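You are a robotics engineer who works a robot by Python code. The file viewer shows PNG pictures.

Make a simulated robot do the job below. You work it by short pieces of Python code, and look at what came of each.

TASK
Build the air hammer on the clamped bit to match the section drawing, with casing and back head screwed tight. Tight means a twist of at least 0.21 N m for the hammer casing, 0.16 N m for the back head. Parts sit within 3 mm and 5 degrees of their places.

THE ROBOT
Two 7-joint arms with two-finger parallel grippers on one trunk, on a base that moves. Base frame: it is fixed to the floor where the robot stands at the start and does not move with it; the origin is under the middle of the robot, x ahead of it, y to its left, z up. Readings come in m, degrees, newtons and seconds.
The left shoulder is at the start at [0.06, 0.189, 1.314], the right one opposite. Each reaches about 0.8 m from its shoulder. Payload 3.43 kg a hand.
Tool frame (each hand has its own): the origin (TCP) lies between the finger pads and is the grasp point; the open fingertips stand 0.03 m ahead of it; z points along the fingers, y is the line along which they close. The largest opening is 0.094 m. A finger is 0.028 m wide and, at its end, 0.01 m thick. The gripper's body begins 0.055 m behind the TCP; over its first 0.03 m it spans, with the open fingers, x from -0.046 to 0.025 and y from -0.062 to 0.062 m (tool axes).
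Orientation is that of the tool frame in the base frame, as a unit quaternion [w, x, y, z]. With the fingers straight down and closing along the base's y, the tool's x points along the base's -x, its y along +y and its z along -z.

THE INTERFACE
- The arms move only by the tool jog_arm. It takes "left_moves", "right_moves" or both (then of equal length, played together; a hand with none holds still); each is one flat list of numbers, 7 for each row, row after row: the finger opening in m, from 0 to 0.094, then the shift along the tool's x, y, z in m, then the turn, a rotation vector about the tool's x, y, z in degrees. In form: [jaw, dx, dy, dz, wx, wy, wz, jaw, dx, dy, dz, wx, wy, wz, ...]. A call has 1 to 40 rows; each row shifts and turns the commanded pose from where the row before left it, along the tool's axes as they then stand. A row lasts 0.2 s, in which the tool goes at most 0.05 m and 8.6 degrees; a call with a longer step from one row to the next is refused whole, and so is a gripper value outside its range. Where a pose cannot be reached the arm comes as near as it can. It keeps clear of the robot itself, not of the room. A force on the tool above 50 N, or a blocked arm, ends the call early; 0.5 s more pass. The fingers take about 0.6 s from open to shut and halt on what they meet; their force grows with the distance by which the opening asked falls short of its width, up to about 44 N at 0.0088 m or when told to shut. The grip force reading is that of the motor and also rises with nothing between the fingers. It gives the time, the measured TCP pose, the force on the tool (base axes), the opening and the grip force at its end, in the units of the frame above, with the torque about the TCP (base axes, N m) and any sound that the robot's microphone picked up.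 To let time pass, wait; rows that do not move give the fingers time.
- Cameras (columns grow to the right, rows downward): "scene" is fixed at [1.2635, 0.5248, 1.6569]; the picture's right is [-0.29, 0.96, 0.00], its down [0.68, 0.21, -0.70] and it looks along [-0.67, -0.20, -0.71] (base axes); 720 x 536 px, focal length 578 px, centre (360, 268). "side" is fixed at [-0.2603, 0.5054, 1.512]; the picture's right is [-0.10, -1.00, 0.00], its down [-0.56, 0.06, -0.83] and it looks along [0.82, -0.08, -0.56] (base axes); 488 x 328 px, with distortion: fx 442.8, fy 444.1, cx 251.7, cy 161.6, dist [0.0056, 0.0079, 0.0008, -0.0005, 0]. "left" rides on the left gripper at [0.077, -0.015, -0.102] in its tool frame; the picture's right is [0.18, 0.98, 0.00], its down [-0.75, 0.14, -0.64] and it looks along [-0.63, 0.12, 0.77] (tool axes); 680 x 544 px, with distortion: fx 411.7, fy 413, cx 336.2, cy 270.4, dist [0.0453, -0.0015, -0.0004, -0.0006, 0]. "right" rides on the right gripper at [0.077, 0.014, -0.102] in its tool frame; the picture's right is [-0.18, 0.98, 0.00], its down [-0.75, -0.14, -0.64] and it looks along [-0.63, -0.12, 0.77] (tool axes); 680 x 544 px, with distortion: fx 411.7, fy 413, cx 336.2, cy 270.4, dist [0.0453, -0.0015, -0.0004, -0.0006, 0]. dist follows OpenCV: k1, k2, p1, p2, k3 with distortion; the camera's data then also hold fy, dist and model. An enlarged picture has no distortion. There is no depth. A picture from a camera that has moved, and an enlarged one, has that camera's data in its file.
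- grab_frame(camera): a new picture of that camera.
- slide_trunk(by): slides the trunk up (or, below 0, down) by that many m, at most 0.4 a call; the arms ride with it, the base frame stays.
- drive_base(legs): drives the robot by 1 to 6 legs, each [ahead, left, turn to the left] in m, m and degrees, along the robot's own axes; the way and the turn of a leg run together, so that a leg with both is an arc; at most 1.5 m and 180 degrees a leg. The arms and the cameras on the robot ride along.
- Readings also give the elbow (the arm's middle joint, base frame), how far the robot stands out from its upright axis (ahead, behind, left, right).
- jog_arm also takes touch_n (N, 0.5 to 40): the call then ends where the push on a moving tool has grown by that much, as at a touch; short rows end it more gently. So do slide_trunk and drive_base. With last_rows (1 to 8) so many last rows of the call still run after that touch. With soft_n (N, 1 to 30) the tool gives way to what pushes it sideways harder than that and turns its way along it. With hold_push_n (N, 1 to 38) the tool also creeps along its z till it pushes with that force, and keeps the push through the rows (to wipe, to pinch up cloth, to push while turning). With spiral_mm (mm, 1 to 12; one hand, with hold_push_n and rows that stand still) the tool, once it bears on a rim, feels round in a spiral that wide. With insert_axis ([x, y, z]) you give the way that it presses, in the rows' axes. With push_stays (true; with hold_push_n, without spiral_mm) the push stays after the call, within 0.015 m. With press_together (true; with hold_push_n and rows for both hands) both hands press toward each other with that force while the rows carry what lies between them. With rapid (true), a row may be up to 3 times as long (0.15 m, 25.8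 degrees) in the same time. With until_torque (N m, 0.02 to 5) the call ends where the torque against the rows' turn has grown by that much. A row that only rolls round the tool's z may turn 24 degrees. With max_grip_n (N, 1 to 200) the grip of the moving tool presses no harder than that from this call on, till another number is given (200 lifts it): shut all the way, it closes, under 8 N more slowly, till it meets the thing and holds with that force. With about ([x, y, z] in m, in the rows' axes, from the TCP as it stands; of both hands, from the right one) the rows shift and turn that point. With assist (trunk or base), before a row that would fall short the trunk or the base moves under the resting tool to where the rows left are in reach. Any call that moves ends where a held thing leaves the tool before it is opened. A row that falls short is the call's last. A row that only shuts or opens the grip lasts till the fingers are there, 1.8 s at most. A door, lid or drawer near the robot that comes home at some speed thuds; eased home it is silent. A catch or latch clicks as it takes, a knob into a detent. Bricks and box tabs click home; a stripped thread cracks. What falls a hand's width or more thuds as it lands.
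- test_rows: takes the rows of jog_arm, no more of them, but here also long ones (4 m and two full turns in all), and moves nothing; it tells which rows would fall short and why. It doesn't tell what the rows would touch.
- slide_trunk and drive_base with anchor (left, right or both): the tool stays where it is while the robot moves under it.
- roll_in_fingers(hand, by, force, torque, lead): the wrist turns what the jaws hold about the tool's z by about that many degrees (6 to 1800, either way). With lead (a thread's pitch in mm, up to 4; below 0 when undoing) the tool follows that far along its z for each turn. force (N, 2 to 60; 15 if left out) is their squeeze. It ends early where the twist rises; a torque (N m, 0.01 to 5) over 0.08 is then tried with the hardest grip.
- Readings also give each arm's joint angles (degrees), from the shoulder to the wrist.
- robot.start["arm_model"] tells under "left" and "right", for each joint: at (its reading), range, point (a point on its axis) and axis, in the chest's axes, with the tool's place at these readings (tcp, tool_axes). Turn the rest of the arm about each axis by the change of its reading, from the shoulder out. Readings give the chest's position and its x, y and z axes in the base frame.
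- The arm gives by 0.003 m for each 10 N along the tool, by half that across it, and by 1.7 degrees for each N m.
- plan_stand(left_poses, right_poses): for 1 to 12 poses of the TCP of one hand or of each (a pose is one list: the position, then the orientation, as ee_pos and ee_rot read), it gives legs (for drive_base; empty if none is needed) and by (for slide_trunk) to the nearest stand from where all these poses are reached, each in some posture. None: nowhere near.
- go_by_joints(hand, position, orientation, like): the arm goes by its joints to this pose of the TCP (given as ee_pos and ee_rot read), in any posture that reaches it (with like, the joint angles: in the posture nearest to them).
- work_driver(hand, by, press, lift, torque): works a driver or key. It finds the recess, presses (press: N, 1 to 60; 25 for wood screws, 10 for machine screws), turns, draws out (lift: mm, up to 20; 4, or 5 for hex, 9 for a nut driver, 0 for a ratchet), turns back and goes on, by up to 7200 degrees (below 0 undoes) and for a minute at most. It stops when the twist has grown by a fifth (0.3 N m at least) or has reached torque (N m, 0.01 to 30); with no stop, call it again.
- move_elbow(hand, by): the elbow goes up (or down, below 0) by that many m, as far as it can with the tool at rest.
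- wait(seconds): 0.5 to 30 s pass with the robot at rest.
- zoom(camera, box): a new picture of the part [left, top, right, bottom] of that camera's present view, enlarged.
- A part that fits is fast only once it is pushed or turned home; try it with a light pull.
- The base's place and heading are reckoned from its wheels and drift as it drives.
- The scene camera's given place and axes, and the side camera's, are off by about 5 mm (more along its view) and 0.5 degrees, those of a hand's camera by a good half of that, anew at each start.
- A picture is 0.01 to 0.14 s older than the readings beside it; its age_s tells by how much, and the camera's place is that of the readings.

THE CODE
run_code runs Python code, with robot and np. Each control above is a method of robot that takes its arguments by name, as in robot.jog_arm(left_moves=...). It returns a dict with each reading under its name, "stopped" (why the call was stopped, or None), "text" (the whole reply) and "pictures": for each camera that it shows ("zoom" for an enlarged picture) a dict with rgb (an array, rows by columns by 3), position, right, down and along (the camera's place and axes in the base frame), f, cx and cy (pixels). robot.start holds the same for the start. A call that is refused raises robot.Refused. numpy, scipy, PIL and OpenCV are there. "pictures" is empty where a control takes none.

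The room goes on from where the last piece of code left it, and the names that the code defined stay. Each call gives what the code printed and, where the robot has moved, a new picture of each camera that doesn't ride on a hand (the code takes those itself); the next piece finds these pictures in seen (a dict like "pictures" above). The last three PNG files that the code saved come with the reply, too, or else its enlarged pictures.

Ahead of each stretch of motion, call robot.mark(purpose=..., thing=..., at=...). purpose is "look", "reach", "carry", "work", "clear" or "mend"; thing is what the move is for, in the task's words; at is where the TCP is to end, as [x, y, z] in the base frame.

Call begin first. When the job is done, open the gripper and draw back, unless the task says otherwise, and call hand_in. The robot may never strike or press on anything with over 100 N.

Request:
begin()

```text
The code runs in /workdir/runs/start0.
time_s: 0.0
left_ee_pos: [0.3438, 0.4518, 1.133]
left_ee_rot: [-0.001, 0.0, 1.0, -0.002]
left_force: [1.0, 1.2, 1.5]
left_ft_torque: [-0.04, 0.0, -0.03]
left_grip_width: 0.0942
left_grip_force: 0.0
left_joint angles: [42.9, 27.1, 16.7, 102.8, 0.0, 33.4, -42.9]
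left_elbow: [0.2113, 0.3279, 1.547]
right_ee_pos: [0.2853, 0.0186, 1.1451]
right_ee_rot: [-0.001, 0.0, 1.0, 0.0]
right_force: [0.2, 0.6, -0.1]
right_ft_torque: [0.0, 0.02, -0.01]
right_grip_width: 0.0936
right_grip_force: 0.0
right_joint angles: [-42.4, 13.3, 21.7, 119.2, 0.0, 25.7, 42.4]
right_elbow: [0.1756, -0.0879, 1.5758]
trunk travel left (down, up): [-0.886, 0.104]
robot x, y, heading: [0.0024, 0.005, 0.0]
stands out: [0.398, 0.23, 0.515, 0.28]
chest position: [0.0022, 0.0014, 1.3141]
chest axes: [[1.0, 0.0, -0.001], [0.0, 1.0, -0.0014], [0.001, 0.0014, 1.0]]
at 0 s; pictures: scene, side
```

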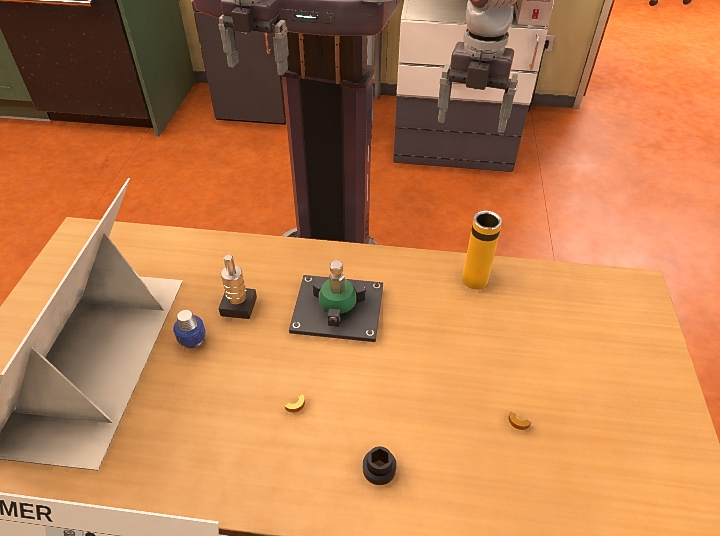

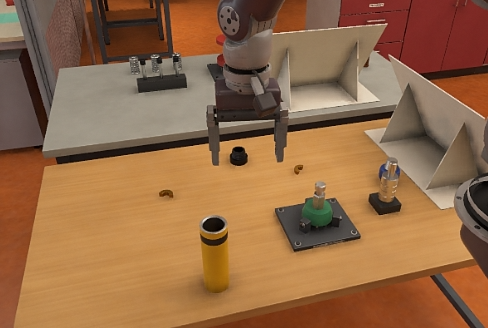

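```python
from PIL import Image
print(robot.start.keys())
print(robot.start['arm_model'])
def save(p,name):
    Image.fromarray(p['rgb']).save(name)
for c in ['scene','side','left','right']:
    r=robot.grab_frame(camera=c)
    p=r['pictures'][c]
    print(c,{k:v for k,v in p.items() if k!='rgb'})
    save(p,c+'0.png')
```

```text
dict_keys(['stopped', 'text', 'time_s', 'left_ee_pos', 'left_ee_rot', 'left_force', 'left_ft_torque', 'left_grip_width', 'left_grip_force', 'left_joint angles', 'left_elbow', 'right_ee_pos', 'right_ee_rot', 'right_force', 'right_ft_torque', 'right_grip_width', 'right_grip_force', 'right_joint angles', 'right_elbow', 'trunk travel left (down, up)', 'robot x, y, heading', 'stands out', 'chest position', 'chest axes', 'pictures', 'arm_model'])
{'left': {'at': [42.93, 27.06, 16.72, 102.82, -0.03, 33.39, -42.91], 'range': [[-129.0, 129.0], [-18.0, 155.0], [-26.0, 95.0], [2.0, 147.0], [-164.0, 164.0], [-115.0, 55.0], [-172.0, 172.0]], 'point': [[0.0588, 0.1871, -0.0993], [0.0587, 0.187, 0.0007], [0.1114, 0.236, 0.1422], [0.21, 0.3277, 0.2331], [0.2662, 0.38, 0.1801], [0.3405, 0.4492, 0.0267], [0.3405, 0.4493, -0.0433]], 'axis': [[-0.001, -0.0014, 1.0], [-0.6812, 0.7321, 0.0003], [-0.6812, 0.7321, 0.0003], [-0.6812, 0.7321, 0.0003], [-0.4039, -0.3762, 0.8339], [-0.6808, 0.7325, 0.0006], [-0.001, -0.0018, 1.0]], 'slides': [False, False, False, False, False, False, False], 'tcp': [0.3407, 0.4496, -0.1783], 'tool_axes': [[-1.0, 0.0, -0.001], [0.0, 1.0, 0.0018], [0.001, 0.0018, -1.0]]}, 'right': {'at': [-42.41, 13.33, 21.68, 119.24, 0.01, 25.73, 42.4], 'range': [[-129.0, 129.0], [-18.0, 155.0], [-26.0, 95.0], [2.0, 147.0], [-164.0, 164.0], [-115.0, 55.0], [-172.0, 172.0]], 'point': [[0.0588, -0.1905, -0.0998], [0.0587, -0.1907, 0.0002], [0.0855, -0.1662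, 0.1547], [0.1737, -0.0857, 0.2651], [0.2245, -0.0392, 0.2023], [0.2837, 0.0149, 0.0367], [0.2838, 0.015, -0.0333]], 'axis': [[0.001, 0.0014, -1.0], [-0.6744, 0.7384, 0.0003], [-0.6744, 0.7384, 0.0003], [-0.6744, 0.7384, 0.0003], [0.3216, 0.2942, -0.9], [-0.6743, 0.7385, 0.0004], [0.0011, 0.0016, -1.0]], 'slides': [False, False, False, False, False, False, False], 'tcp': [0.2839, 0.0152, -0.1683], 'tool_axes': [[-1.0, 0.0, -0.0011], [0.0, 1.0, 0.0016], [0.0011, 0.0016, -1.0]]}}
scene {'position': array([1.2635, 0.5248, 1.6569]), 'right': array([-0.2898,  0.9571,  0.    ]), 'down': array([ 0.6814,  0.2063, -0.7022]), 'along': array([-0.6721, -0.2035, -0.7119]), 'f': 577.7, 'cx': 360.0, 'cy': 268.0, 'age_s': 0.088}
side {'position': array([-0.2603,  0.5054,  1.512 ]), 'right': array([-0.0992, -0.9951,  0.    ]), 'down': array([-0.5575,  0.0556, -0.8283]), 'along': array([ 0.8242, -0.0822, -0.5603]), 'f': 442.8, 'cx': 251.7, 'cy': 161.6, 'fy': 444.1, 'dist': array([ 0.0056,  0.0079,  0.0008, -0.0005,  0.    ]), 'model': 'radial', 'age_s': 0.111}
left {'position': array([0.2648, 0.4385, 1.2348]), 'right': array([-0.1828,  0.9831, -0.0015]), 'down': array([0.754 , 0.1412, 0.6416]), 'along': array([ 0.631 ,  0.1161, -0.767 ]), 'f': 411.7, 'cx': 336.2, 'cy': 270.4, 'fy': 413.0, 'dist': array([ 0.0453, -0.0015, -0.0004, -0.0006,  0.    ]), 'model': 'radial', 'age_s': 0.112}
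right {'position': array([0.2088, 0.0335, 1.2458]), 'right': array([ 0.1828,  0.9832, -0.0012]), 'down': array([ 0.755 , -0.1395,  0.6408]), 'along': array([ 0.6298, -0.118 , -0.7677]), 'f': 411.7, 'cx': 336.2, 'cy': 270.4, 'fy': 413.0, 'dist': array([ 0.0453, -0.0015, -0.0004, -0.0006,  0.    ]), 'model': 'radial', 'age_s': 0.116}
at 0 s; pictures: side0.png, left0.png, right0.png
```

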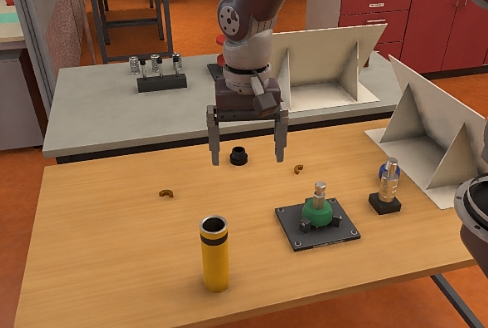

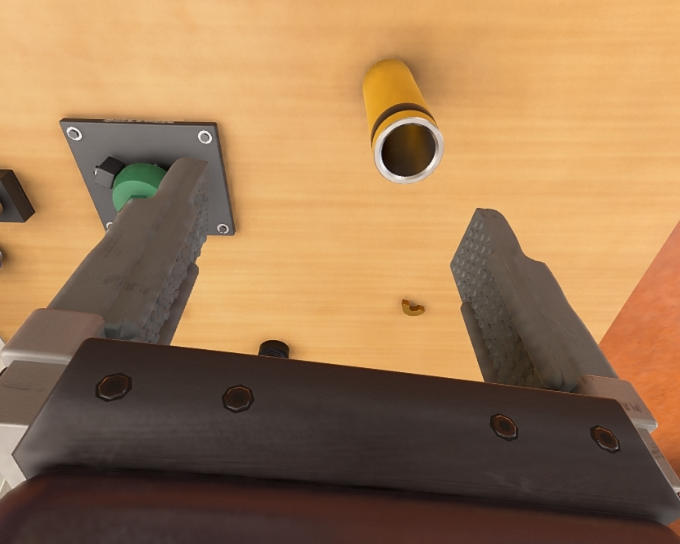

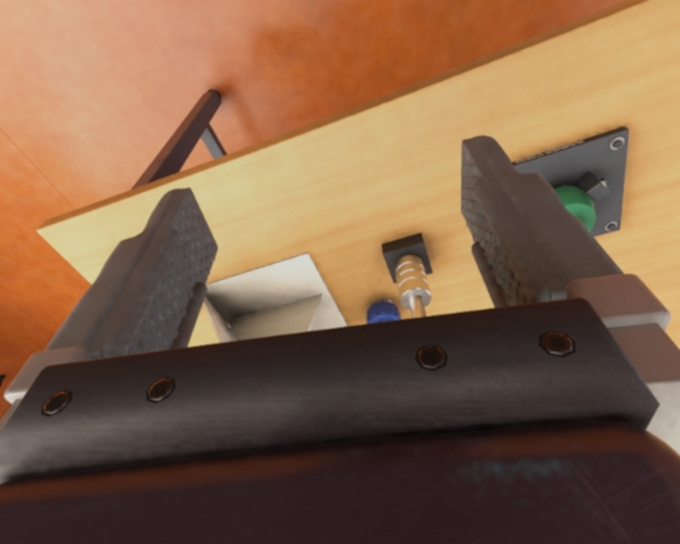

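```python
def zm(cam,box,name):
    r=robot.zoom(camera=cam,box=box)
    p=r['pictures']['zoom']; save(p,name); return p
p=zm('scene',[0,416,160,536],'z1.png'); print(p['rgb'].shape,{k:v for k,v in p.items() if k!='rgb'})
p=zm('scene',[0,160,240,480],'z2.png')
p=zm('side',[200,0,488,220],'z3.png')
```

```text
(536, 720, 3) {'position': array([1.2635, 0.5248, 1.6569]), 'right': array([-0.2898,  0.9571,  0.    ]), 'down': array([ 0.6814,  0.2063, -0.7022]), 'along': array([-0.6721, -0.2035, -0.7119]), 'f': 2580.2, 'cx': 1608.0, 'cy': -661.1, 'age_s': 0.088}
at 0 s; pictures: z1.png, z2.png, z3.png
```

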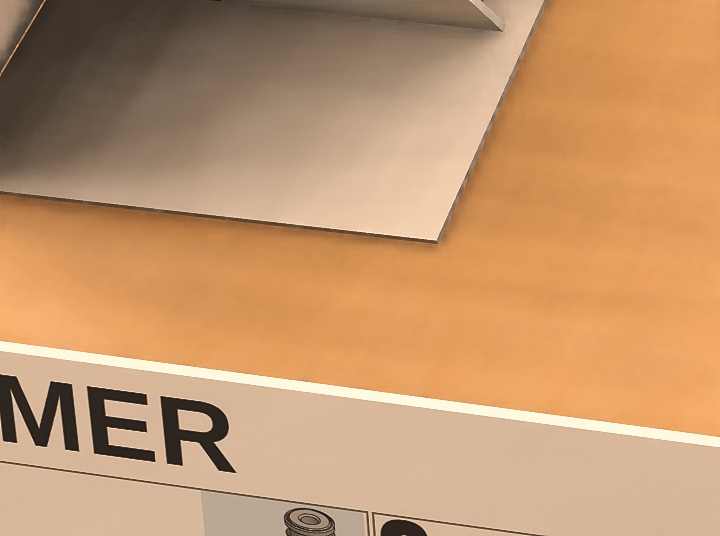

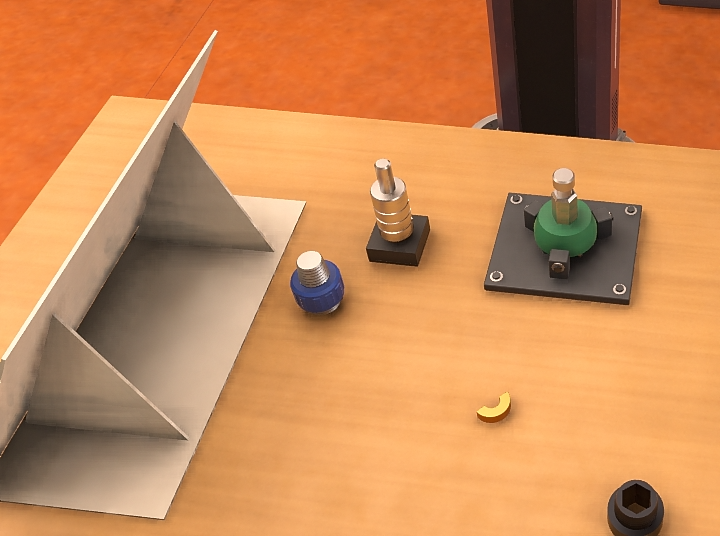

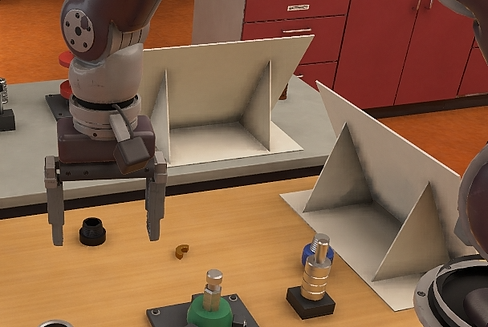

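```python
import cv2
from scipy.spatial.transform import Rotation as Rot
def ray(p,u,v):
    fy=p.get('fy',p['f'])
    if 'dist' in p and p['dist'] is not None:
        K=np.array([[p['f'],0,p['cx']],[0,fy,p['cy']],[0,0,1]])
        xy=cv2.undistortPoints(np.array([[[u,v]]],float),K,np.array(p['dist'],float))[0,0]
    else: xy=np.array([(u-p['cx'])/p['f'],(v-p['cy'])/fy])
    d=p['along']+xy[0]*p['right']+xy[1]*p['down']
    return np.array(p['position']),d/np.linalg.norm(d)
def proj(p,X):
    X=np.atleast_2d(np.array(X,float))-p['position']
    c=np.stack([X@p['right'],X@p['down'],X@p['along']],1)
    fy=p.get('fy',p['f'])
    K=np.array([[p['f'],0,p['cx']],[0,fy,p['cy']],[0,0,1]])
    d=np.array(p['dist'],float) if 'dist' in p and p['dist'] is not None else np.zeros(5)
    return cv2.projectPoints(c,np.zeros(3),np.zeros(3),K,d)[0][:,0]
def onz(p,u,v,z):
    o,d=ray(p,u,v); return o+d*(z-o[2])/d[2]
def tri(*obs):
    A=np.zeros((3,3));b=np.zeros(3);rs=[]
    for p,u,v in obs:
        o,d=ray(p,u,v);M=np.eye(3)-np.outer(d,d);A+=M;b+=M@o;rs.append((o,M))
    X=np.linalg.solve(A,b)
    return X,[round(float(np.linalg.norm(M@(X-o))),4) for o,M in rs]
np.set_printoptions(precision=4,suppress=True)
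Z={}
Z['sc_bit']=zm('scene',[277,253,397,343],'z1.png')
Z['sc_pis']=zm('scene',[160,250,293,350],'z2.png')
Z['sc_cas']=zm('scene',[420,205,540,295],'z3.png')
```

```text
at 0 s; pictures: z1.png, z2.png, z3.png
```

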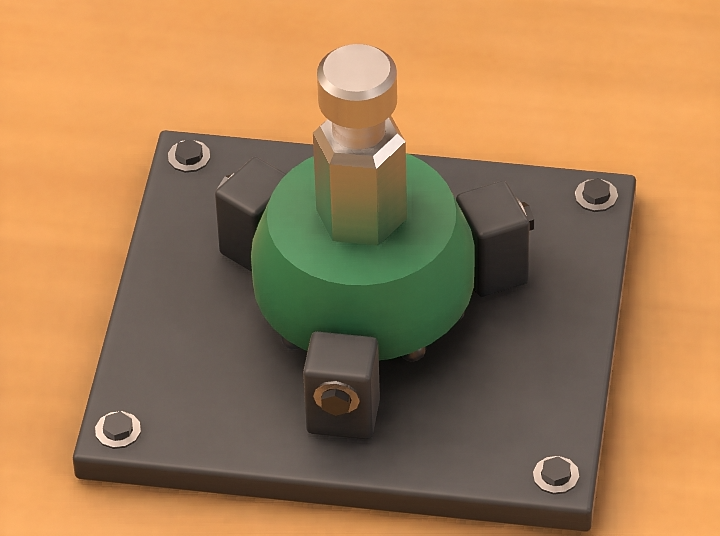

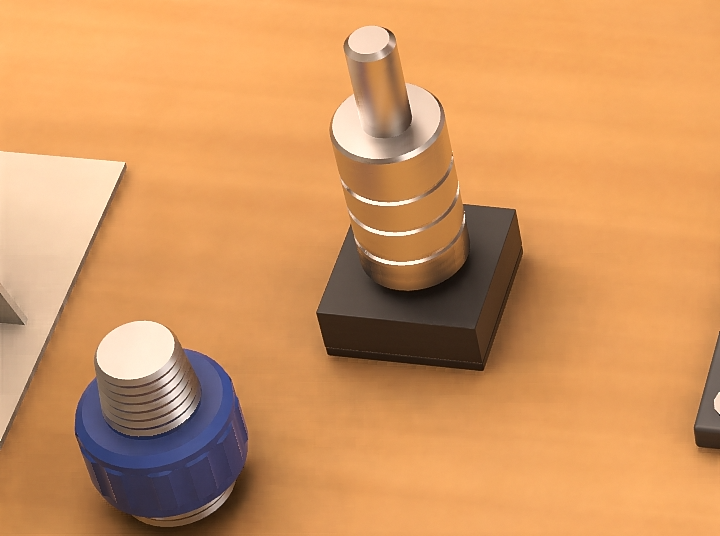

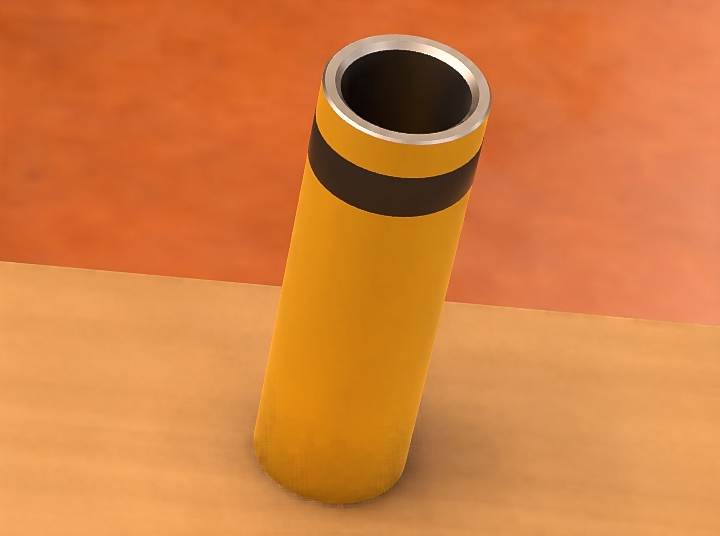

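```python
Z['sc_chk']=zm('scene',[339,436,419,496],'z1.png')
Z['sc_r1']=zm('scene',[255,374,335,434],'z2.png')
Z['sc_r2']=zm('scene',[480,390,560,450],'z3.png')
```

```text
at 0 s; pictures: z1.png, z2.png, z3.png
```

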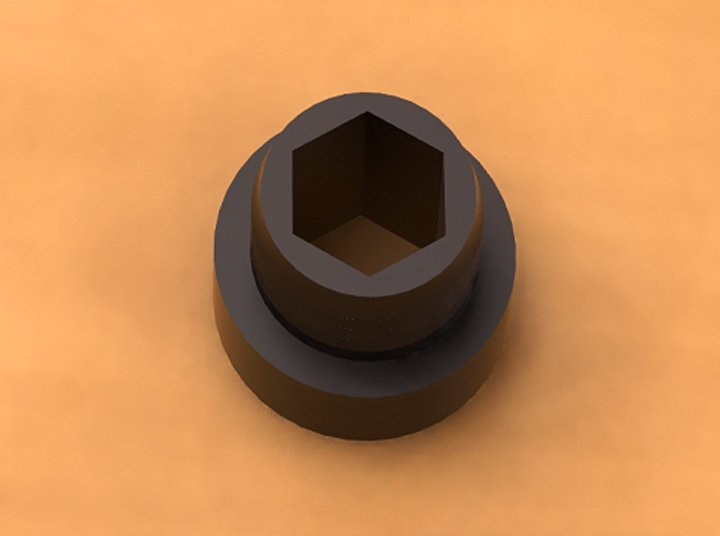

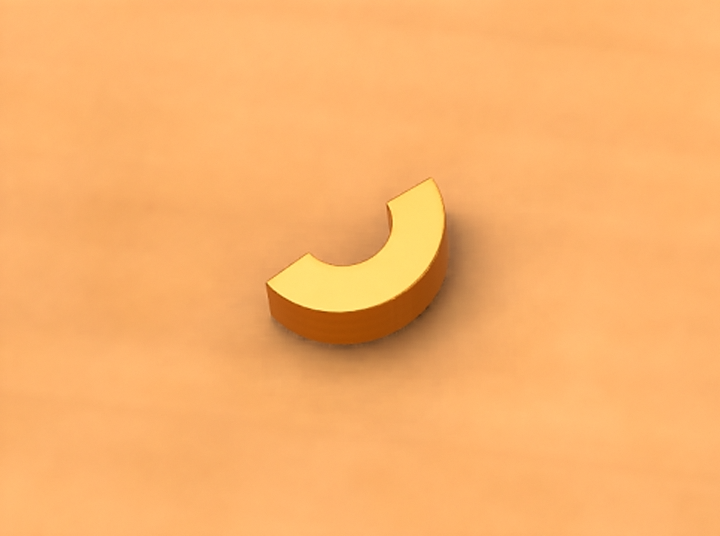

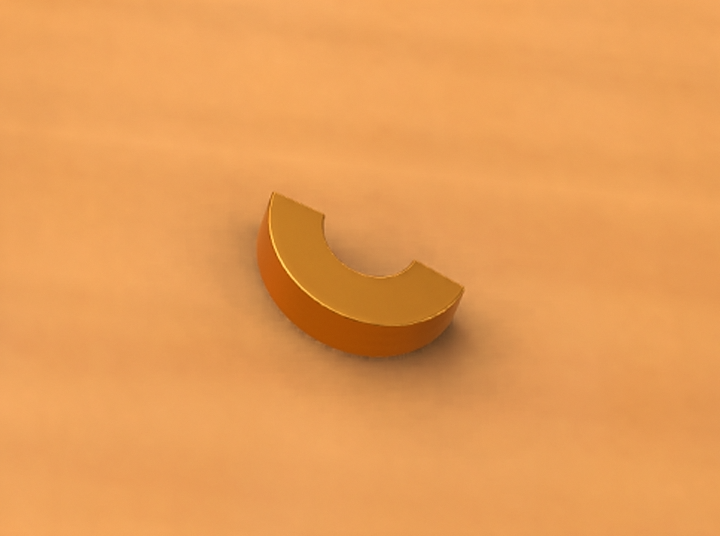

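```python
def big(p,name,s=2):
    Image.fromarray(p['rgb']).resize((p['rgb'].shape[1]*s,p['rgb'].shape[0]*s),Image.BICUBIC).save(name)
Z['sd_bit']=zm('side',[262,176,376,253],'z1.png');big(Z['sd_bit'],'z1.png')
Z['sd_pis']=zm('side',[340,152,436,217],'z2.png');big(Z['sd_pis'],'z2.png')
Z['sd_cas']=zm('side',[150,210,280,297],'z3.png');big(Z['sd_cas'],'z3.png')
```

```text
at 0 s; pictures: z1.png, z2.png, z3.png
```

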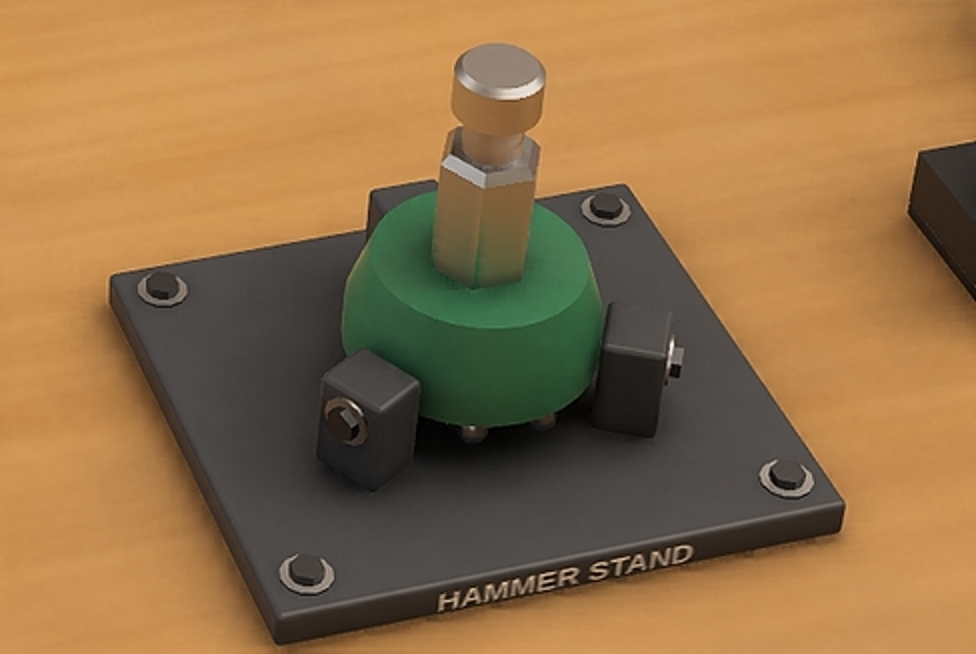

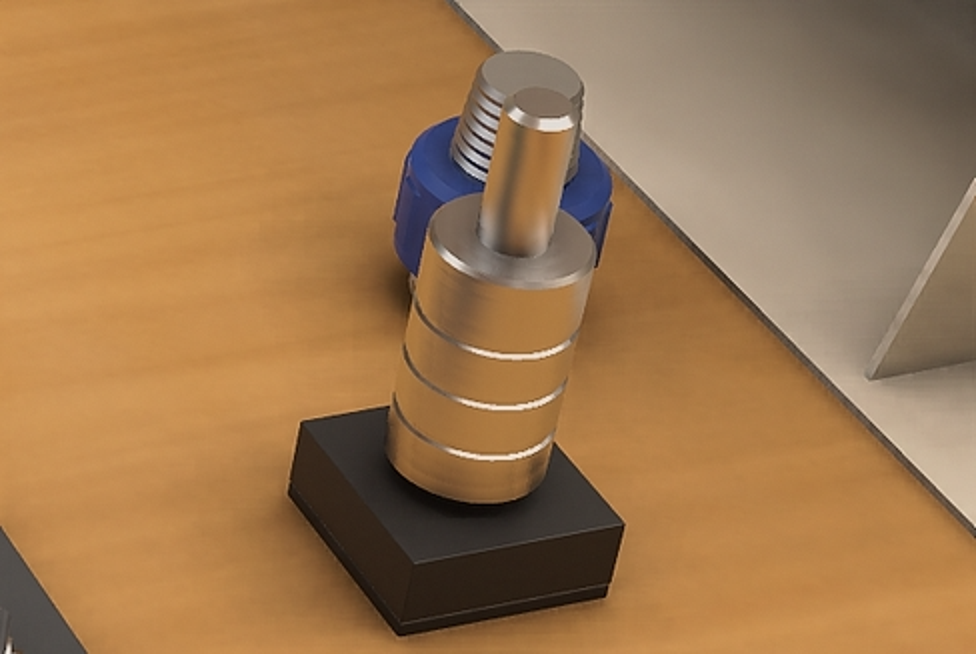

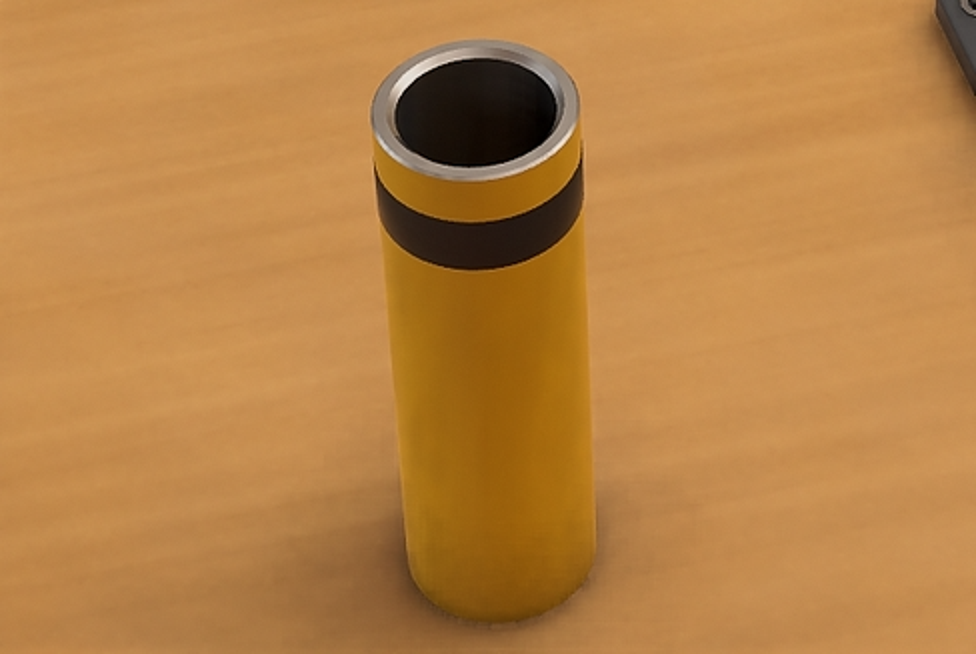

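```python
P0={c:robot.grab_frame(camera=c)['pictures'][c] for c in ['scene','side','left','right']}
def T2(n,a,ua,b,ub,*more):
    X,e=tri((Z[a],*ua),(Z[b],ub[0]/2,ub[1]/2),*more);print(n,X,e);return X
T2('bit top','sc_bit',(357,67),'sd_bit',(499,66))
T2('bolt near-left','sc_bit',(596,189),'sd_bit',(306,566))
T2('bolt near-right','sc_bit',(188,150),'sd_bit',(787,471))
T2('bolt far-left','sc_bit',(556,468),'sd_bit',(162,282))
T2('bolt far-right','sc_bit',(117,423),'sd_bit',(606,202))
T2('piston top','sc_pis',(369,40),'sd_pis',(542,103))
T2('head top','sc_pis',(137,349),'sd_pis',(531,78))
T2('casing top','sc_cas',(407,89),'sd_cas',(476,109))
print(tri((P0['left'],409,150),(Z['sc_cas'],407,89)),tri((P0['left'],409,150),(Z['sd_cas'],238,54.5)))
print(tri((P0['left'],205,136),(Z['sc_bit'],596,189)),tri((P0['left'],205,136),(P0['right'],617,143)))
print('board top near',tri((P0['scene'],128.5,179),(P0['side'],388,55)))
for n,uv in dict(b1=(181,280),b2=(99,469),tc=(67,218),tc2=(662,270),tfar=(220,528)).items(): print(n,onz(P0['scene'],*uv,0.8))
Z['sd_chk']=zm('side',[215,138,312,183],'z1.png');big(Z['sd_chk'],'z1.png')
Z['sd_r2']=zm('side',[126,166,207,220],'z2.png');big(Z['sd_r2'],'z2.png')
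Z['sd_b']=zm('side',[340,40,488,220],'z3.png');big(Z['sd_b'],'z3.png')
```

```text
bit top [0.5453 0.2629 0.892 ] [0.0016, 0.0016]
bolt near-left [0.473  0.3231 0.7804] [0.0017, 0.0017]
bolt near-right [0.497  0.1813 0.7804] [0.0023, 0.0023]
bolt far-left [0.5949 0.3439 0.7802] [0.0017, 0.0017]
bolt far-right [0.6191 0.2021 0.7804] [0.0021, 0.0021]
piston top [0.5987 0.069  0.904 ] [0.0023, 0.0023]
head top [0.7025 0.0209 0.8391] [0.0026, 0.0026]
casing top [0.3848 0.5152 0.9328] [0.0001, 0.0001]
(array([0.3851, 0.516 , 0.9333]), [0.0009, 0.0009]) (array([0.3846, 0.5161, 0.9335]), [0.0009, 0.0009])
(array([0.4732, 0.324 , 0.7804]), [0.0026, 0.0026]) (array([0.4753, 0.3238, 0.7654]), [0.0041, 0.0041])
board top near (array([0.7339, 0.0515, 1.1485]), [0.0334, 0.0334])
b1 [ 0.5934 -0.06    0.8   ]
b2 [0.991  0.0193 0.8   ]
tc [ 0.4948 -0.4053  0.8   ]
tc2 [0.2784 0.8817 0.8   ]
tfar [1.0174 0.2392 0.8   ]
at 0 s; pictures: z1.png, z2.png, z3.png
```

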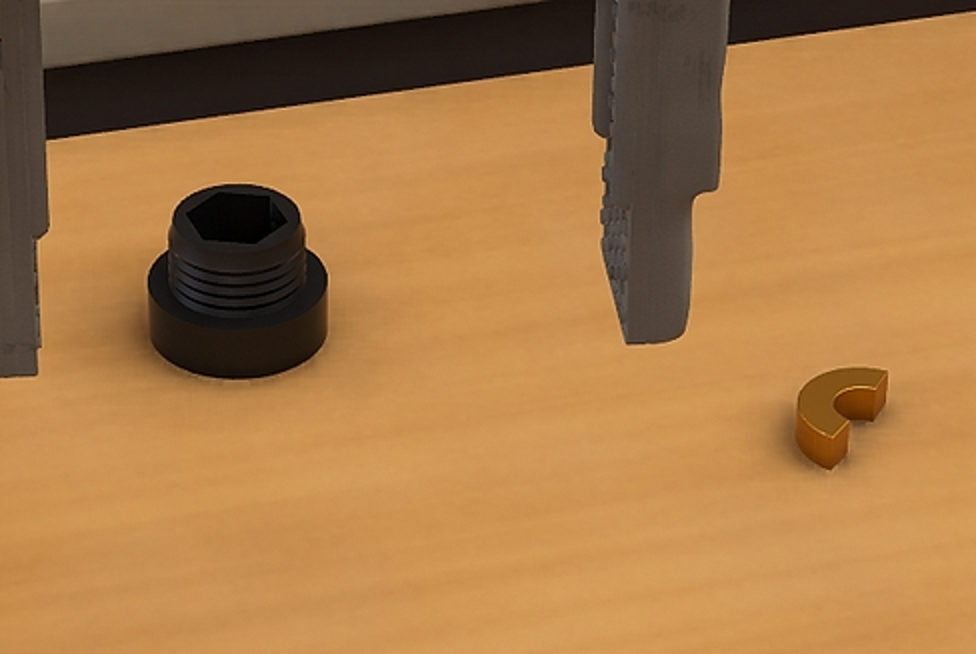

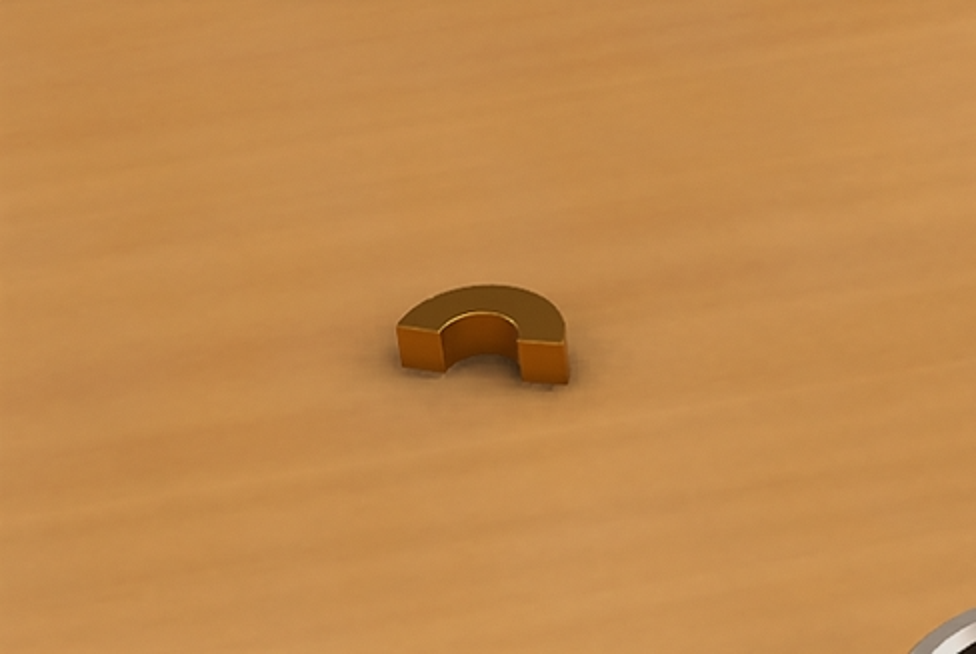

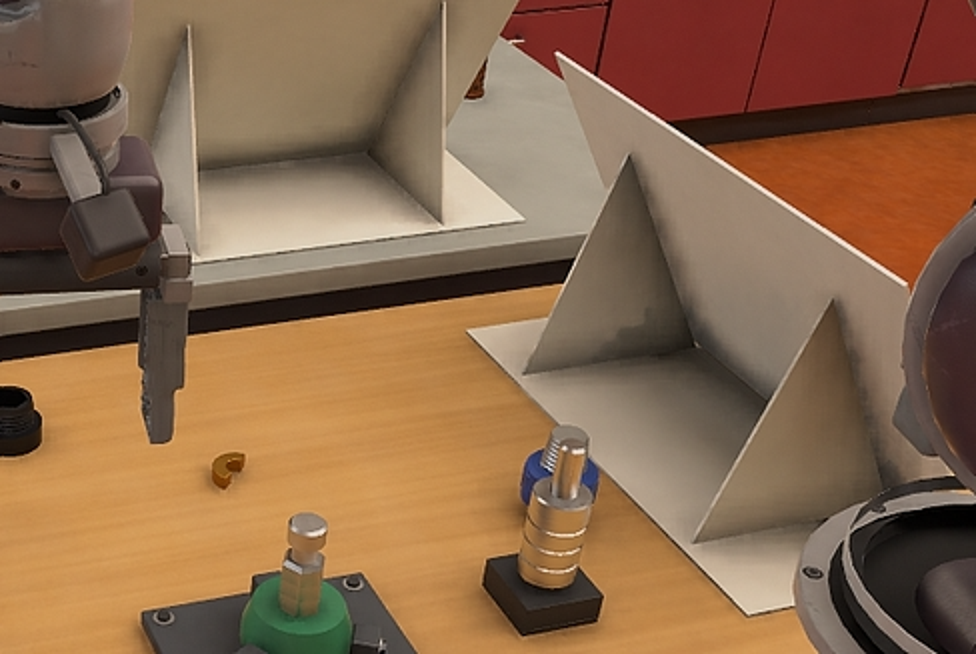

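```python
print('top near',tri((P0['scene'],128.5,179),(Z['sd_b'],453,142)))
print('top far',tri((P0['scene'],2,375),(Z['sd_b'],278.5,26)))
print('base near',tri((P0['scene'],182,280),(Z['sd_b'],374,307)))
print('base far',tri((P0['scene'],98,469),(Z['sd_b'],233.5,165)))
print('chuck top',tri((Z['sc_chk'],368,193),(Z['sd_chk'],118.5,109)))
print('r2 corner',tri((Z['sc_r2'],274,192),(Z['sd_r2'],282.5,171.5)),tri((Z['sc_r2'],464,288),(Z['sd_r2'],198.5,162.5)))
print('r2 corner bottom', onz(Z['sd_r2'],284.5,191.5,0.76))
print('r1 corner',tri((Z['sc_r1'],431,178),(Z['sd_chk'],417,219)),tri((Z['sc_r1'],266,284),(Z['sd_chk'],443.5,185)))
print('gusset bottom far', onz(Z['sd_b'],348,172,0.765),'near',onz(Z['sd_b'],441,245,0.765))
for n,uv in dict(tc=(67,218),tc2=(662,270),tl=(0,305)).items(): print(n,onz(P0['scene'],*uv,0.762))
print(onz(P0['right'],38,231,0.762))
print(robot.start['text'])
```

```text
top near (array([ 0.5777, -0.1156,  1.0282]), [0.0028, 0.0028])
top far (array([ 0.9903, -0.0397,  1.0277]), [0.0017, 0.0017])
base near (array([ 0.5702, -0.0747,  0.7688]), [0.0038, 0.0038])
base far (array([0.9817, 0.0014, 0.7678]), [0.0023, 0.0023])
chuck top (array([0.8485, 0.4329, 0.8038]), [0.0011, 0.0011])
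r2 corner (array([0.6886, 0.6218, 0.7758]), [0.0006, 0.0006]) (array([0.6988, 0.659 , 0.7757]), [0.001, 0.001])
r2 corner bottom [0.6943 0.6234 0.76  ]
r1 corner (array([0.7596, 0.2687, 0.7757]), [0.0016, 0.0016]) (array([0.7914, 0.2468, 0.7761]), [0.0018, 0.0018])
gusset bottom far [ 0.9392 -0.1965  0.765 ] near [ 0.7067 -0.2466  0.765 ]
tc [ 0.4607 -0.4466  0.762 ]
tc2 [0.2347 0.8976 0.762 ]
tl [ 0.734  -0.4054  0.762 ]
[ 0.4607 -0.4351  0.762 ]
time_s: 0.0
left_ee_pos: [0.3438, 0.4518, 1.133]
left_ee_rot: [-0.001, 0.0, 1.0, -0.002]
left_force: [1.0, 1.2, 1.5]
left_ft_torque: [-0.04, 0.0, -0.03]
left_grip_width: 0.0942
left_grip_force: 0.0
left_joint angles: [42.9, 27.1, 16.7, 102.8, 0.0, 33.4, -42.9]
left_elbow: [0.2113, 0.3279, 1.547]
right_ee_pos: [0.2853, 0.0186, 1.1451]
right_ee_rot: [-0.001, 0.0, 1.0, 0.0]
right_force: [0.2, 0.6, -0.1]
right_ft_torque: [0.0, 0.02, -0.01]
right_grip_width: 0.0936
right_grip_force: 0.0
right_joint angles: [-42.4, 13.3, 21.7, 119.2, 0.0, 25.7, 42.4]
right_elbow: [0.1756, -0.0879, 1.5758]
trunk travel left (down, up): [-0.886, 0.104]
robot x, y, heading: [0.0024, 0.005, 0.0]
stands out: [0.398, 0.23, 0.515, 0.28]
chest position: [0.0022, 0.0014, 1.3141]
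chest axes: [[1.0, 0.0, -0.001], [0.0, 1.0, -0.0014], [0.001, 0.0014, 1.0]]
at 0 s; pictures: none, as the robot has not moved
```

```python
def Rdown(yaw):
    return Rot.from_euler('z',yaw,degrees=True)*Rot.from_quat([0,1,0,0])
def q_(R):
    x,y,z,w=R.as_quat(); return [float(w),float(x),float(y),float(z)]
def R_(q): return Rot.from_quat([q[1],q[2],q[3],q[0]])
def pose(p,yaw): return [float(a) for a in p]+q_(Rdown(yaw))
L=[pose([0.8485,0.433,0.80],0),pose([0.78,0.26,0.797],0),pose([0.70,0.64,0.797],0),pose([0.385,0.515,0.915],0),pose([0.545,0.263,0.86],0),pose([0.545,0.263,1.07],0)]
Rr=[pose([0.599,0.069,0.90],0),pose([0.7025,0.021,0.81],0),pose([0.545,0.263,1.0],0),pose([0.545,0.263,1.15],0)]
for a in [dict(left_poses=L,right_poses=Rr),dict(left_poses=L),dict(left_poses=L+Rr)]:
    try:
        r=robot.plan_stand(**a);print(r['text'])
    except Exception as e: print(e)
Z['sc_rob']=zm('scene',[160,0,560,280],'z1.png')
```

```text
legs: None
by: None
legs: [[0.3, 0.15, 0.0]]
by: -0.1
legs: [[0.225, 0.225, 0.0], [0.0, 0.0, -30.0]]
by: -0.1
at 0 s; pictures: scene, side, z1.png
```

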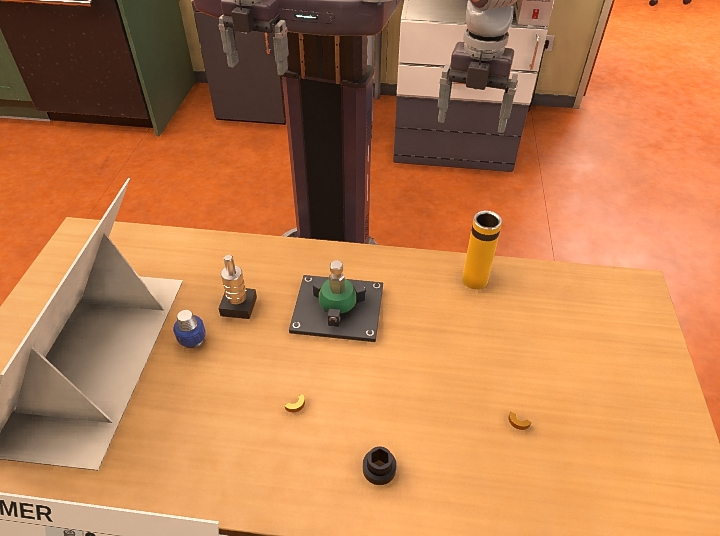

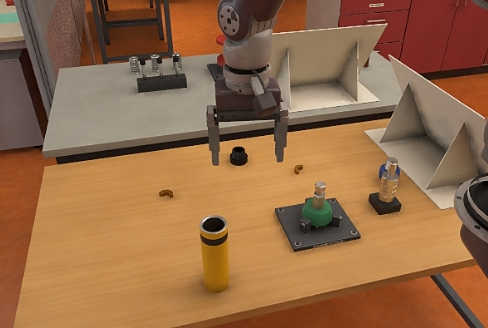

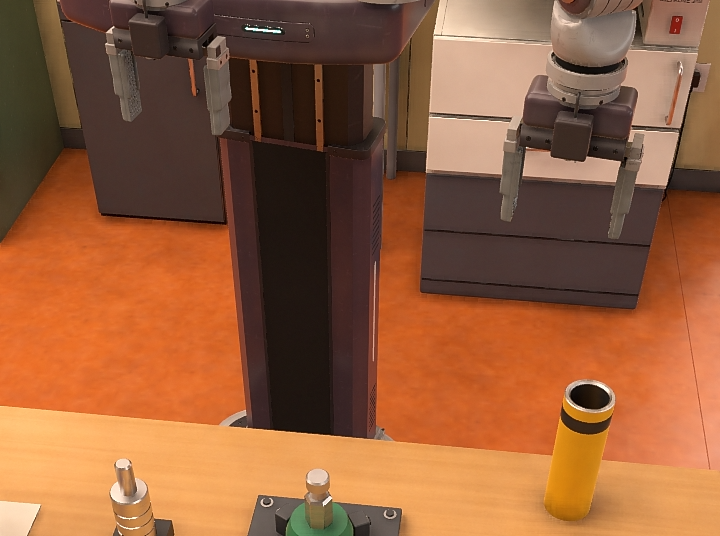

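```python
def ony(p,u,v,y):
    o,d=ray(p,u,v); return o+d*(y-o[1])/d[1]
for uv in [(290,150),(298,430),(263,31),(265,62)]: print(uv,ony(Z['sc_rob'],*uv,0.003))
AM=robot.start['arm_model']
def fk(hand,q,pts=False):
    m=AM[hand];R=np.eye(3);t=np.zeros(3);P=[]
    for i in range(7):
        a=np.array(m['axis'][i]);a=a/np.linalg.norm(a);p=np.array(m['point'][i])
        P.append(R@p+t)
        Ri=Rot.from_rotvec(a*np.radians(q[i]-m['at'][i])).as_matrix()
        t=R@(p-Ri@p)+t;R=R@Ri
    T=R@np.array(m['tcp'])+t;Rt=R@np.array(m['tool_axes']).T
    return (T,Rt,P) if pts else (T,Rt)
from scipy.optimize import least_squares
def ik(hand,p,R,stand,q0=None):
    # stand: x,y,heading,chest z
    Rb=Rot.from_euler('z',stand[2],degrees=True).as_matrix()
    pl=Rb.T@(np.array(p)-np.array([stand[0],stand[1],stand[3]]));Rl=Rb.T@R.as_matrix()
    m=AM[hand];rg=np.array(m['range']);q0=np.array(m['at'] if q0 is None else q0,float)
    def f(q):
        T,Rt=fk(hand,q)
        return np.r_[(T-pl)*1000,np.degrees(Rot.from_matrix(Rt@Rl.T).as_rotvec())*3,(q-q0)*0.003]
    s=least_squares(f,np.clip(q0,rg[:,0]+1.1,rg[:,1]-1.1),bounds=(rg[:,0]+1,rg[:,1]-1))
    return s.x.round(1),round(float(np.linalg.norm(s.fun[:6])),1)
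for st in [(0.29,0.2,0,1.16),(0.27,0.2,0,1.16),(0.28,0.2,9.6,1.16)]:
    print(st)
    for h,PP in [('left',L),('right',Rr)]:
        for p in PP: print(h,p[:3],*ik(h,p[:3],R_(p[3:]),st))
```

```text
(290, 150) [-0.0968  0.003   0.8951]
(298, 430) [-0.0636  0.003   0.3541]
(263, 31) [-0.0205  0.003   1.1014]
(265, 62) [-0.0204  0.003   1.0603]
(0.29, 0.2, 0, 1.16)
left [0.8485, 0.433, 0.8] [ 5.2 72.   8.5 63.1  0.1 36.4 -5.3] 0.0
left [0.78, 0.26, 0.797] [-16.5  62.5  16.   76.4   0.2  25.2  16.3] 0.0
left [0.7, 0.64, 0.797] [ 35.7  59.8  18.3  80.1   0.1  22.  -35.8] 0.0
left [0.385, 0.515, 0.915] [ 74.2   5.9  45.4 142.1   0.2 -13.3 -74.3] 0.0
left [0.545, 0.263, 0.86] [-32.4  26.8  38.4 121.7  -0.8  -6.9  33.1] 0.0
left [0.545, 0.263, 1.07] [-32.3  -5.8  14.5 134.4   0.2  36.9  32.1] 0.0
right [0.599, 0.069, 0.9] [-13.4  21.4  32.7 122.5  -1.1   3.4  14.5] 0.0
right [0.7025, 0.021, 0.81] [-1.9 47.2 27.4 96.7 -0.5  8.7  2.4] 0.0
right [0.545, 0.263, 1.0] [-52.3  14.7  20.  116.2  -0.   29.1  52.3] 0.0
right [0.545, 0.263, 1.15] [-52.3  12.5 -12.3 123.9  -0.   54.   52.3] 7.0
(0.27, 0.2, 0, 1.16)
left [0.8485, 0.433, 0.8] [ 5.  76.9  5.1 56.6  0.1 41.5 -5.1] 0.0
left [0.78, 0.26, 0.797] [-15.8  65.8  13.4  71.8   0.2  29.   15.6] 0.0
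left [0.7, 0.64, 0.797] [ 34.2  62.4  16.1  76.4   0.1  25.1 -34.3] 0.0
left [0.385, 0.515, 0.915] [ 66.3   6.5  44.4 141.3   0.1 -12.1 -66.4] 0.0
left [0.545, 0.263, 0.86] [-29.9  19.7  49.1 111.1  36.5   0.2  -6.7] 0.0
left [0.545, 0.263, 1.07] [-29.8  -3.1  14.5 131.    0.2  37.6  29.7] 0.0
right [0.599, 0.069, 0.9] [-12.4  23.   31.7 118.7  -0.6   6.6  13. ] 0.0
right [0.7025, 0.021, 0.81] [-1.8 49.6 25.  93.3 -0.4 12.2  2.1] 0.0
right [0.545, 0.263, 1.0] [-49.5  16.7  19.3 113.7  -0.   30.4  49.6] 0.0
right [0.545, 0.263, 1.15] [-49.5  14.3 -12.3 121.6  -0.   54.   49.5] 8.3
(0.28, 0.2, 9.6, 1.16)
left [0.8485, 0.433, 0.8] [-5.5 83.5  0.8 47.9  0.1 47.9 -4.1] 0.0
left [0.78, 0.26, 0.797] [-25.5  70.3  10.   65.7   0.2  34.   15.7] 0.0
left [0.7, 0.64, 0.797] [ 22.4  64.9  14.1  73.    0.1  28.  -32.1] 0.0
left [0.385, 0.515, 0.915] [ 47.4   6.9  43.9 140.7  -0.  -11.4 -57. ] 0.0
left [0.545, 0.263, 0.86] [-38.5  29.6  35.1 115.2  35.9   0.2  -7. ] 0.0
left [0.545, 0.263, 1.07] [-38.4   0.5  14.3 126.4   0.2  38.8  28.7] 0.0
right [0.599, 0.069, 0.9] [ -2.   18.   36.5 125.3 -15.4   0.3  27. ] 0.0
right [0.7025, 0.021, 0.81] [  9.8  45.2  29.3 100.6  -1.    5.    0.8] 0.0
right [0.545, 0.263, 1.0] [-44.4  11.4  21.3 120.7  -0.   26.7  54. ] 0.0
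right [0.545, 0.263, 1.15] [-44.4   9.1 -12.3 127.9  -0.   54.   54. ] 4.9
at 0 s; pictures: none, as the robot has not moved
```

```python
S=dict(robot.start)
def upd(r,show=True,hands=('left','right')):
    for k,v in r.items():
        if k!='pictures': S[k]=v
    if show:
        std=set(robot.start.keys())
        print('t',r.get('time_s'),'stopped:',r.get('stopped'),{k:v for k,v in r.items() if k not in std})
        for h in hands:
            R=R_(S[h+'_ee_rot']);e=(R*Rdown(0).inv()).as_euler('ZYX',degrees=True)
            print(' ',h,S[h+'_ee_pos'],'yaw',round(e[0],2),'z',R.as_matrix()[:,2].round(4),'F',S[h+'_force'],'T',S[h+'_ft_torque'],'w',S[h+'_grip_width'],'gf',S[h+'_grip_force'],'q',S[h+'_joint angles'])
        print('  base',S['robot x, y, heading'],'chest',S['chest position'])
        ex=[l for l in r['text'].split('\n') if l.split(':')[0] not in std]
        if ex: print('  ',' | '.join(ex))
    return r
def cur(h): return np.array(S[h+'_ee_pos'],float),R_(S[h+'_ee_rot'])
def stand(): 
    c=S['chest position'];return (c[0],c[1],S['robot x, y, heading'][2],c[2])
JAW={'left':0.094,'right':0.094}
def dense(pts,r=0.04):
    pts=[np.array(p,float) for p in pts];out=[pts[0]]
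    for i in range(1,len(pts)-1):
        a,b,c=pts[i-1],pts[i],pts[i+1];la=np.linalg.norm(b-a);lc=np.linalg.norm(c-b)
        p0=b+(a-b)/la*min(r,la*0.5);p2=b+(c-b)/lc*min(r,lc*0.5)
        for t in np.linspace(0,1,12): out.append((1-t)**2*p0+2*t*(1-t)*b+t*t*p2)
    out.append(pts[-1]);out=np.array(out)
    s=np.r_[0,np.cumsum(np.linalg.norm(np.diff(out,axis=0),axis=1)+1e-12)]
    return out,s
def prof(n):
    w=np.minimum(1,np.minimum((np.arange(n)+1)/2.5,(n-np.arange(n))/3.0));return np.cumsum(w)/w.sum()
def plan(h,pts,R1=None,jaw=None,n=None,v=0.04,w=7.5,r=0.04,span=(0,1),jspan=(0,0.8),dyaw=None):
    p0,R0=cur(h);R1=R0 if R1 is None else R1;j0=JAW[h];j1=j0 if jaw is None else jaw
    D,s=dense([p0]+list(pts),r)
    if dyaw is None: dyaw=0
    Rz=lambda a:Rot.from_euler('z',a,degrees=True)
    rv=((Rz(dyaw)*R0).inv()*R1).as_rotvec()
    for m in ([n] if n else range(1,200)):
        out=[];pp,Rp=p0,R0;ok=True
        for u in prof(m):
            p=np.array([np.interp(u*s[-1],s,D[:,k]) for k in range(3)])
            a=np.clip((u-span[0])/(span[1]-span[0]),0,1);R=Rz(dyaw*a)*R0*Rot.from_rotvec(rv*a)
            j=j0+(j1-j0)*np.clip((u-jspan[0])/(jspan[1]-jspan[0]),0,1)
            d=Rp.inv().apply(p-pp);wv=np.degrees((Rp.inv()*R).as_rotvec())
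            if np.linalg.norm(d)>v or np.linalg.norm(wv)>w: ok=False
            out.append([float(j),*map(float,d),*map(float,wv)]);pp,Rp=p,R
        if ok or n: return out
def flat(rows): return [x for r in rows for x in r]
def run(left=None,right=None,show=True,**kw):
    a={}
    if left: a['left_moves']=flat(left)
    if right: a['right_moves']=flat(right)
    r=robot.jog_arm(**a,**kw)
    if left: JAW['left']=left[-1][0]
    if right: JAW['right']=right[-1][0]
    return upd(r,show,[h for h,x in (('left',left),('right',right)) if x])
def test(left=None,right=None):
    a={}
    if left: a['left_moves']=flat(left)
    if right: a['right_moves']=flat(right)
    r=robot.test_rows(**a);print('test:',r['text']);return r
def still(h,n=1,jaw=None): return [[JAW[h] if jaw is None else jaw,0,0,0,0,0,0] for _ in range(n)]
HC={}
for h in ['left','right']:
    p,R=cur(h);c=P0[h]
    HC[h]=dict(position=R.inv().apply(c['position']-p),**{k:R.inv().apply(c[k]) for k in ['right','down','along']})
def camat(h,p,R):
    c={k:v for k,v in P0[h].items() if k!='rgb'}
    c['position']=np.array(p)+R.apply(HC[h]['position'])
    for k in ['right','down','along']: c[k]=R.apply(HC[h][k])
    return c
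BC=np.array([[0.578,-0.116,1.028],[0.990,-0.040,1.028],[1.017,-0.188,0.768],[0.605,-0.264,0.768]])
for yaw,tilt,p in [(48,24,[0.52,-0.37,1.19]),(50,20,[0.52,-0.37,1.21]),(55,22,[0.54,-0.38,1.19])]:
    R=Rot.from_euler('z',yaw,degrees=True)*Rot.from_euler('y',-tilt,degrees=True)*Rdown(0)
    c=camat('right',p,R);print(c['position'],proj(c,BC).round(0).tolist(),ik('right',p,R,stand()))
    rows=plan('right',[p],R);print(len(rows));test(right=rows)
```

```text
[ 0.4347 -0.4425  1.2507] [[498.0, 195.0], [310.0, 333.0], [229.0, 190.0], [335.0, -47.0]] (array([ 31. ,  35.3,  15.6,  77.3,  30.7,  51.2, -98.4]), 0.0)
14
test: every row is in reach
[ 0.4402 -0.442   1.2782] [[485.0, 204.0], [300.0, 346.0], [225.0, 204.0], [335.0, -19.0]] (array([ 29.5,  38.3,   5.9,  80.6,  24.4,  54. , -93.8]), 0.0)
14
test: every row is in reach
[ 0.4654 -0.4606  1.2545] [[490.0, 213.0], [282.0, 344.0], [206.0, 192.0], [342.0, -33.0]] (array([  30.1,   52.9,  -12.3,   85. ,   27. ,   54. , -100.8]), 5.1)
14
test: right hand would fall short: row 14 (row 14: joint 6 at its end (1 is at the shoulder); short by 0.01 m and 1.0 degrees; another posture of the arm reaches the last pose; with assist the robot looks for a place from which the rows are in reach)
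at 0 s; pictures: scene, side
```

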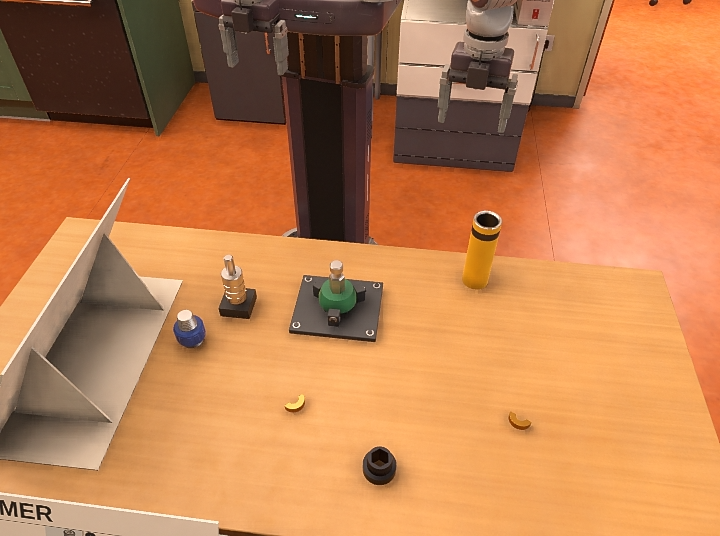

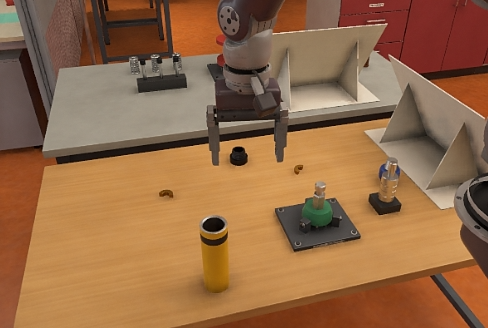

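```python
yaw,tilt,p=50,21,[0.47,-0.41,1.21]
R=Rot.from_euler('z',yaw,degrees=True)*Rot.from_euler('y',-tilt,degrees=True)*Rdown(0)
c=camat('right',p,R);pc=proj(c,BC);print(c['position'],pc.round(0).tolist(),ik('right',p,R,stand()))
rows=plan('right',[p],R);t=test(right=rows)
if 'every row' in t['text'] and pc[:,1].min()>-15 and pc[:,1].max()<345:
    robot.mark(purpose='look',thing='section drawing',at=p)
    run(right=rows)
    Pd=robot.grab_frame(camera='right')['pictures']['right'];save(Pd,'z1.png')
```

```text
[ 0.3894 -0.4829  1.2764] [[465.0, 236.0], [302.0, 352.0], [230.0, 218.0], [332.0, 32.0]] (array([  37.4,   34.3,    7.5,   86.2,   26.1,   54. , -103.3]), 0.0)
test: every row is in reach
at 0 s; pictures: scene, side
```

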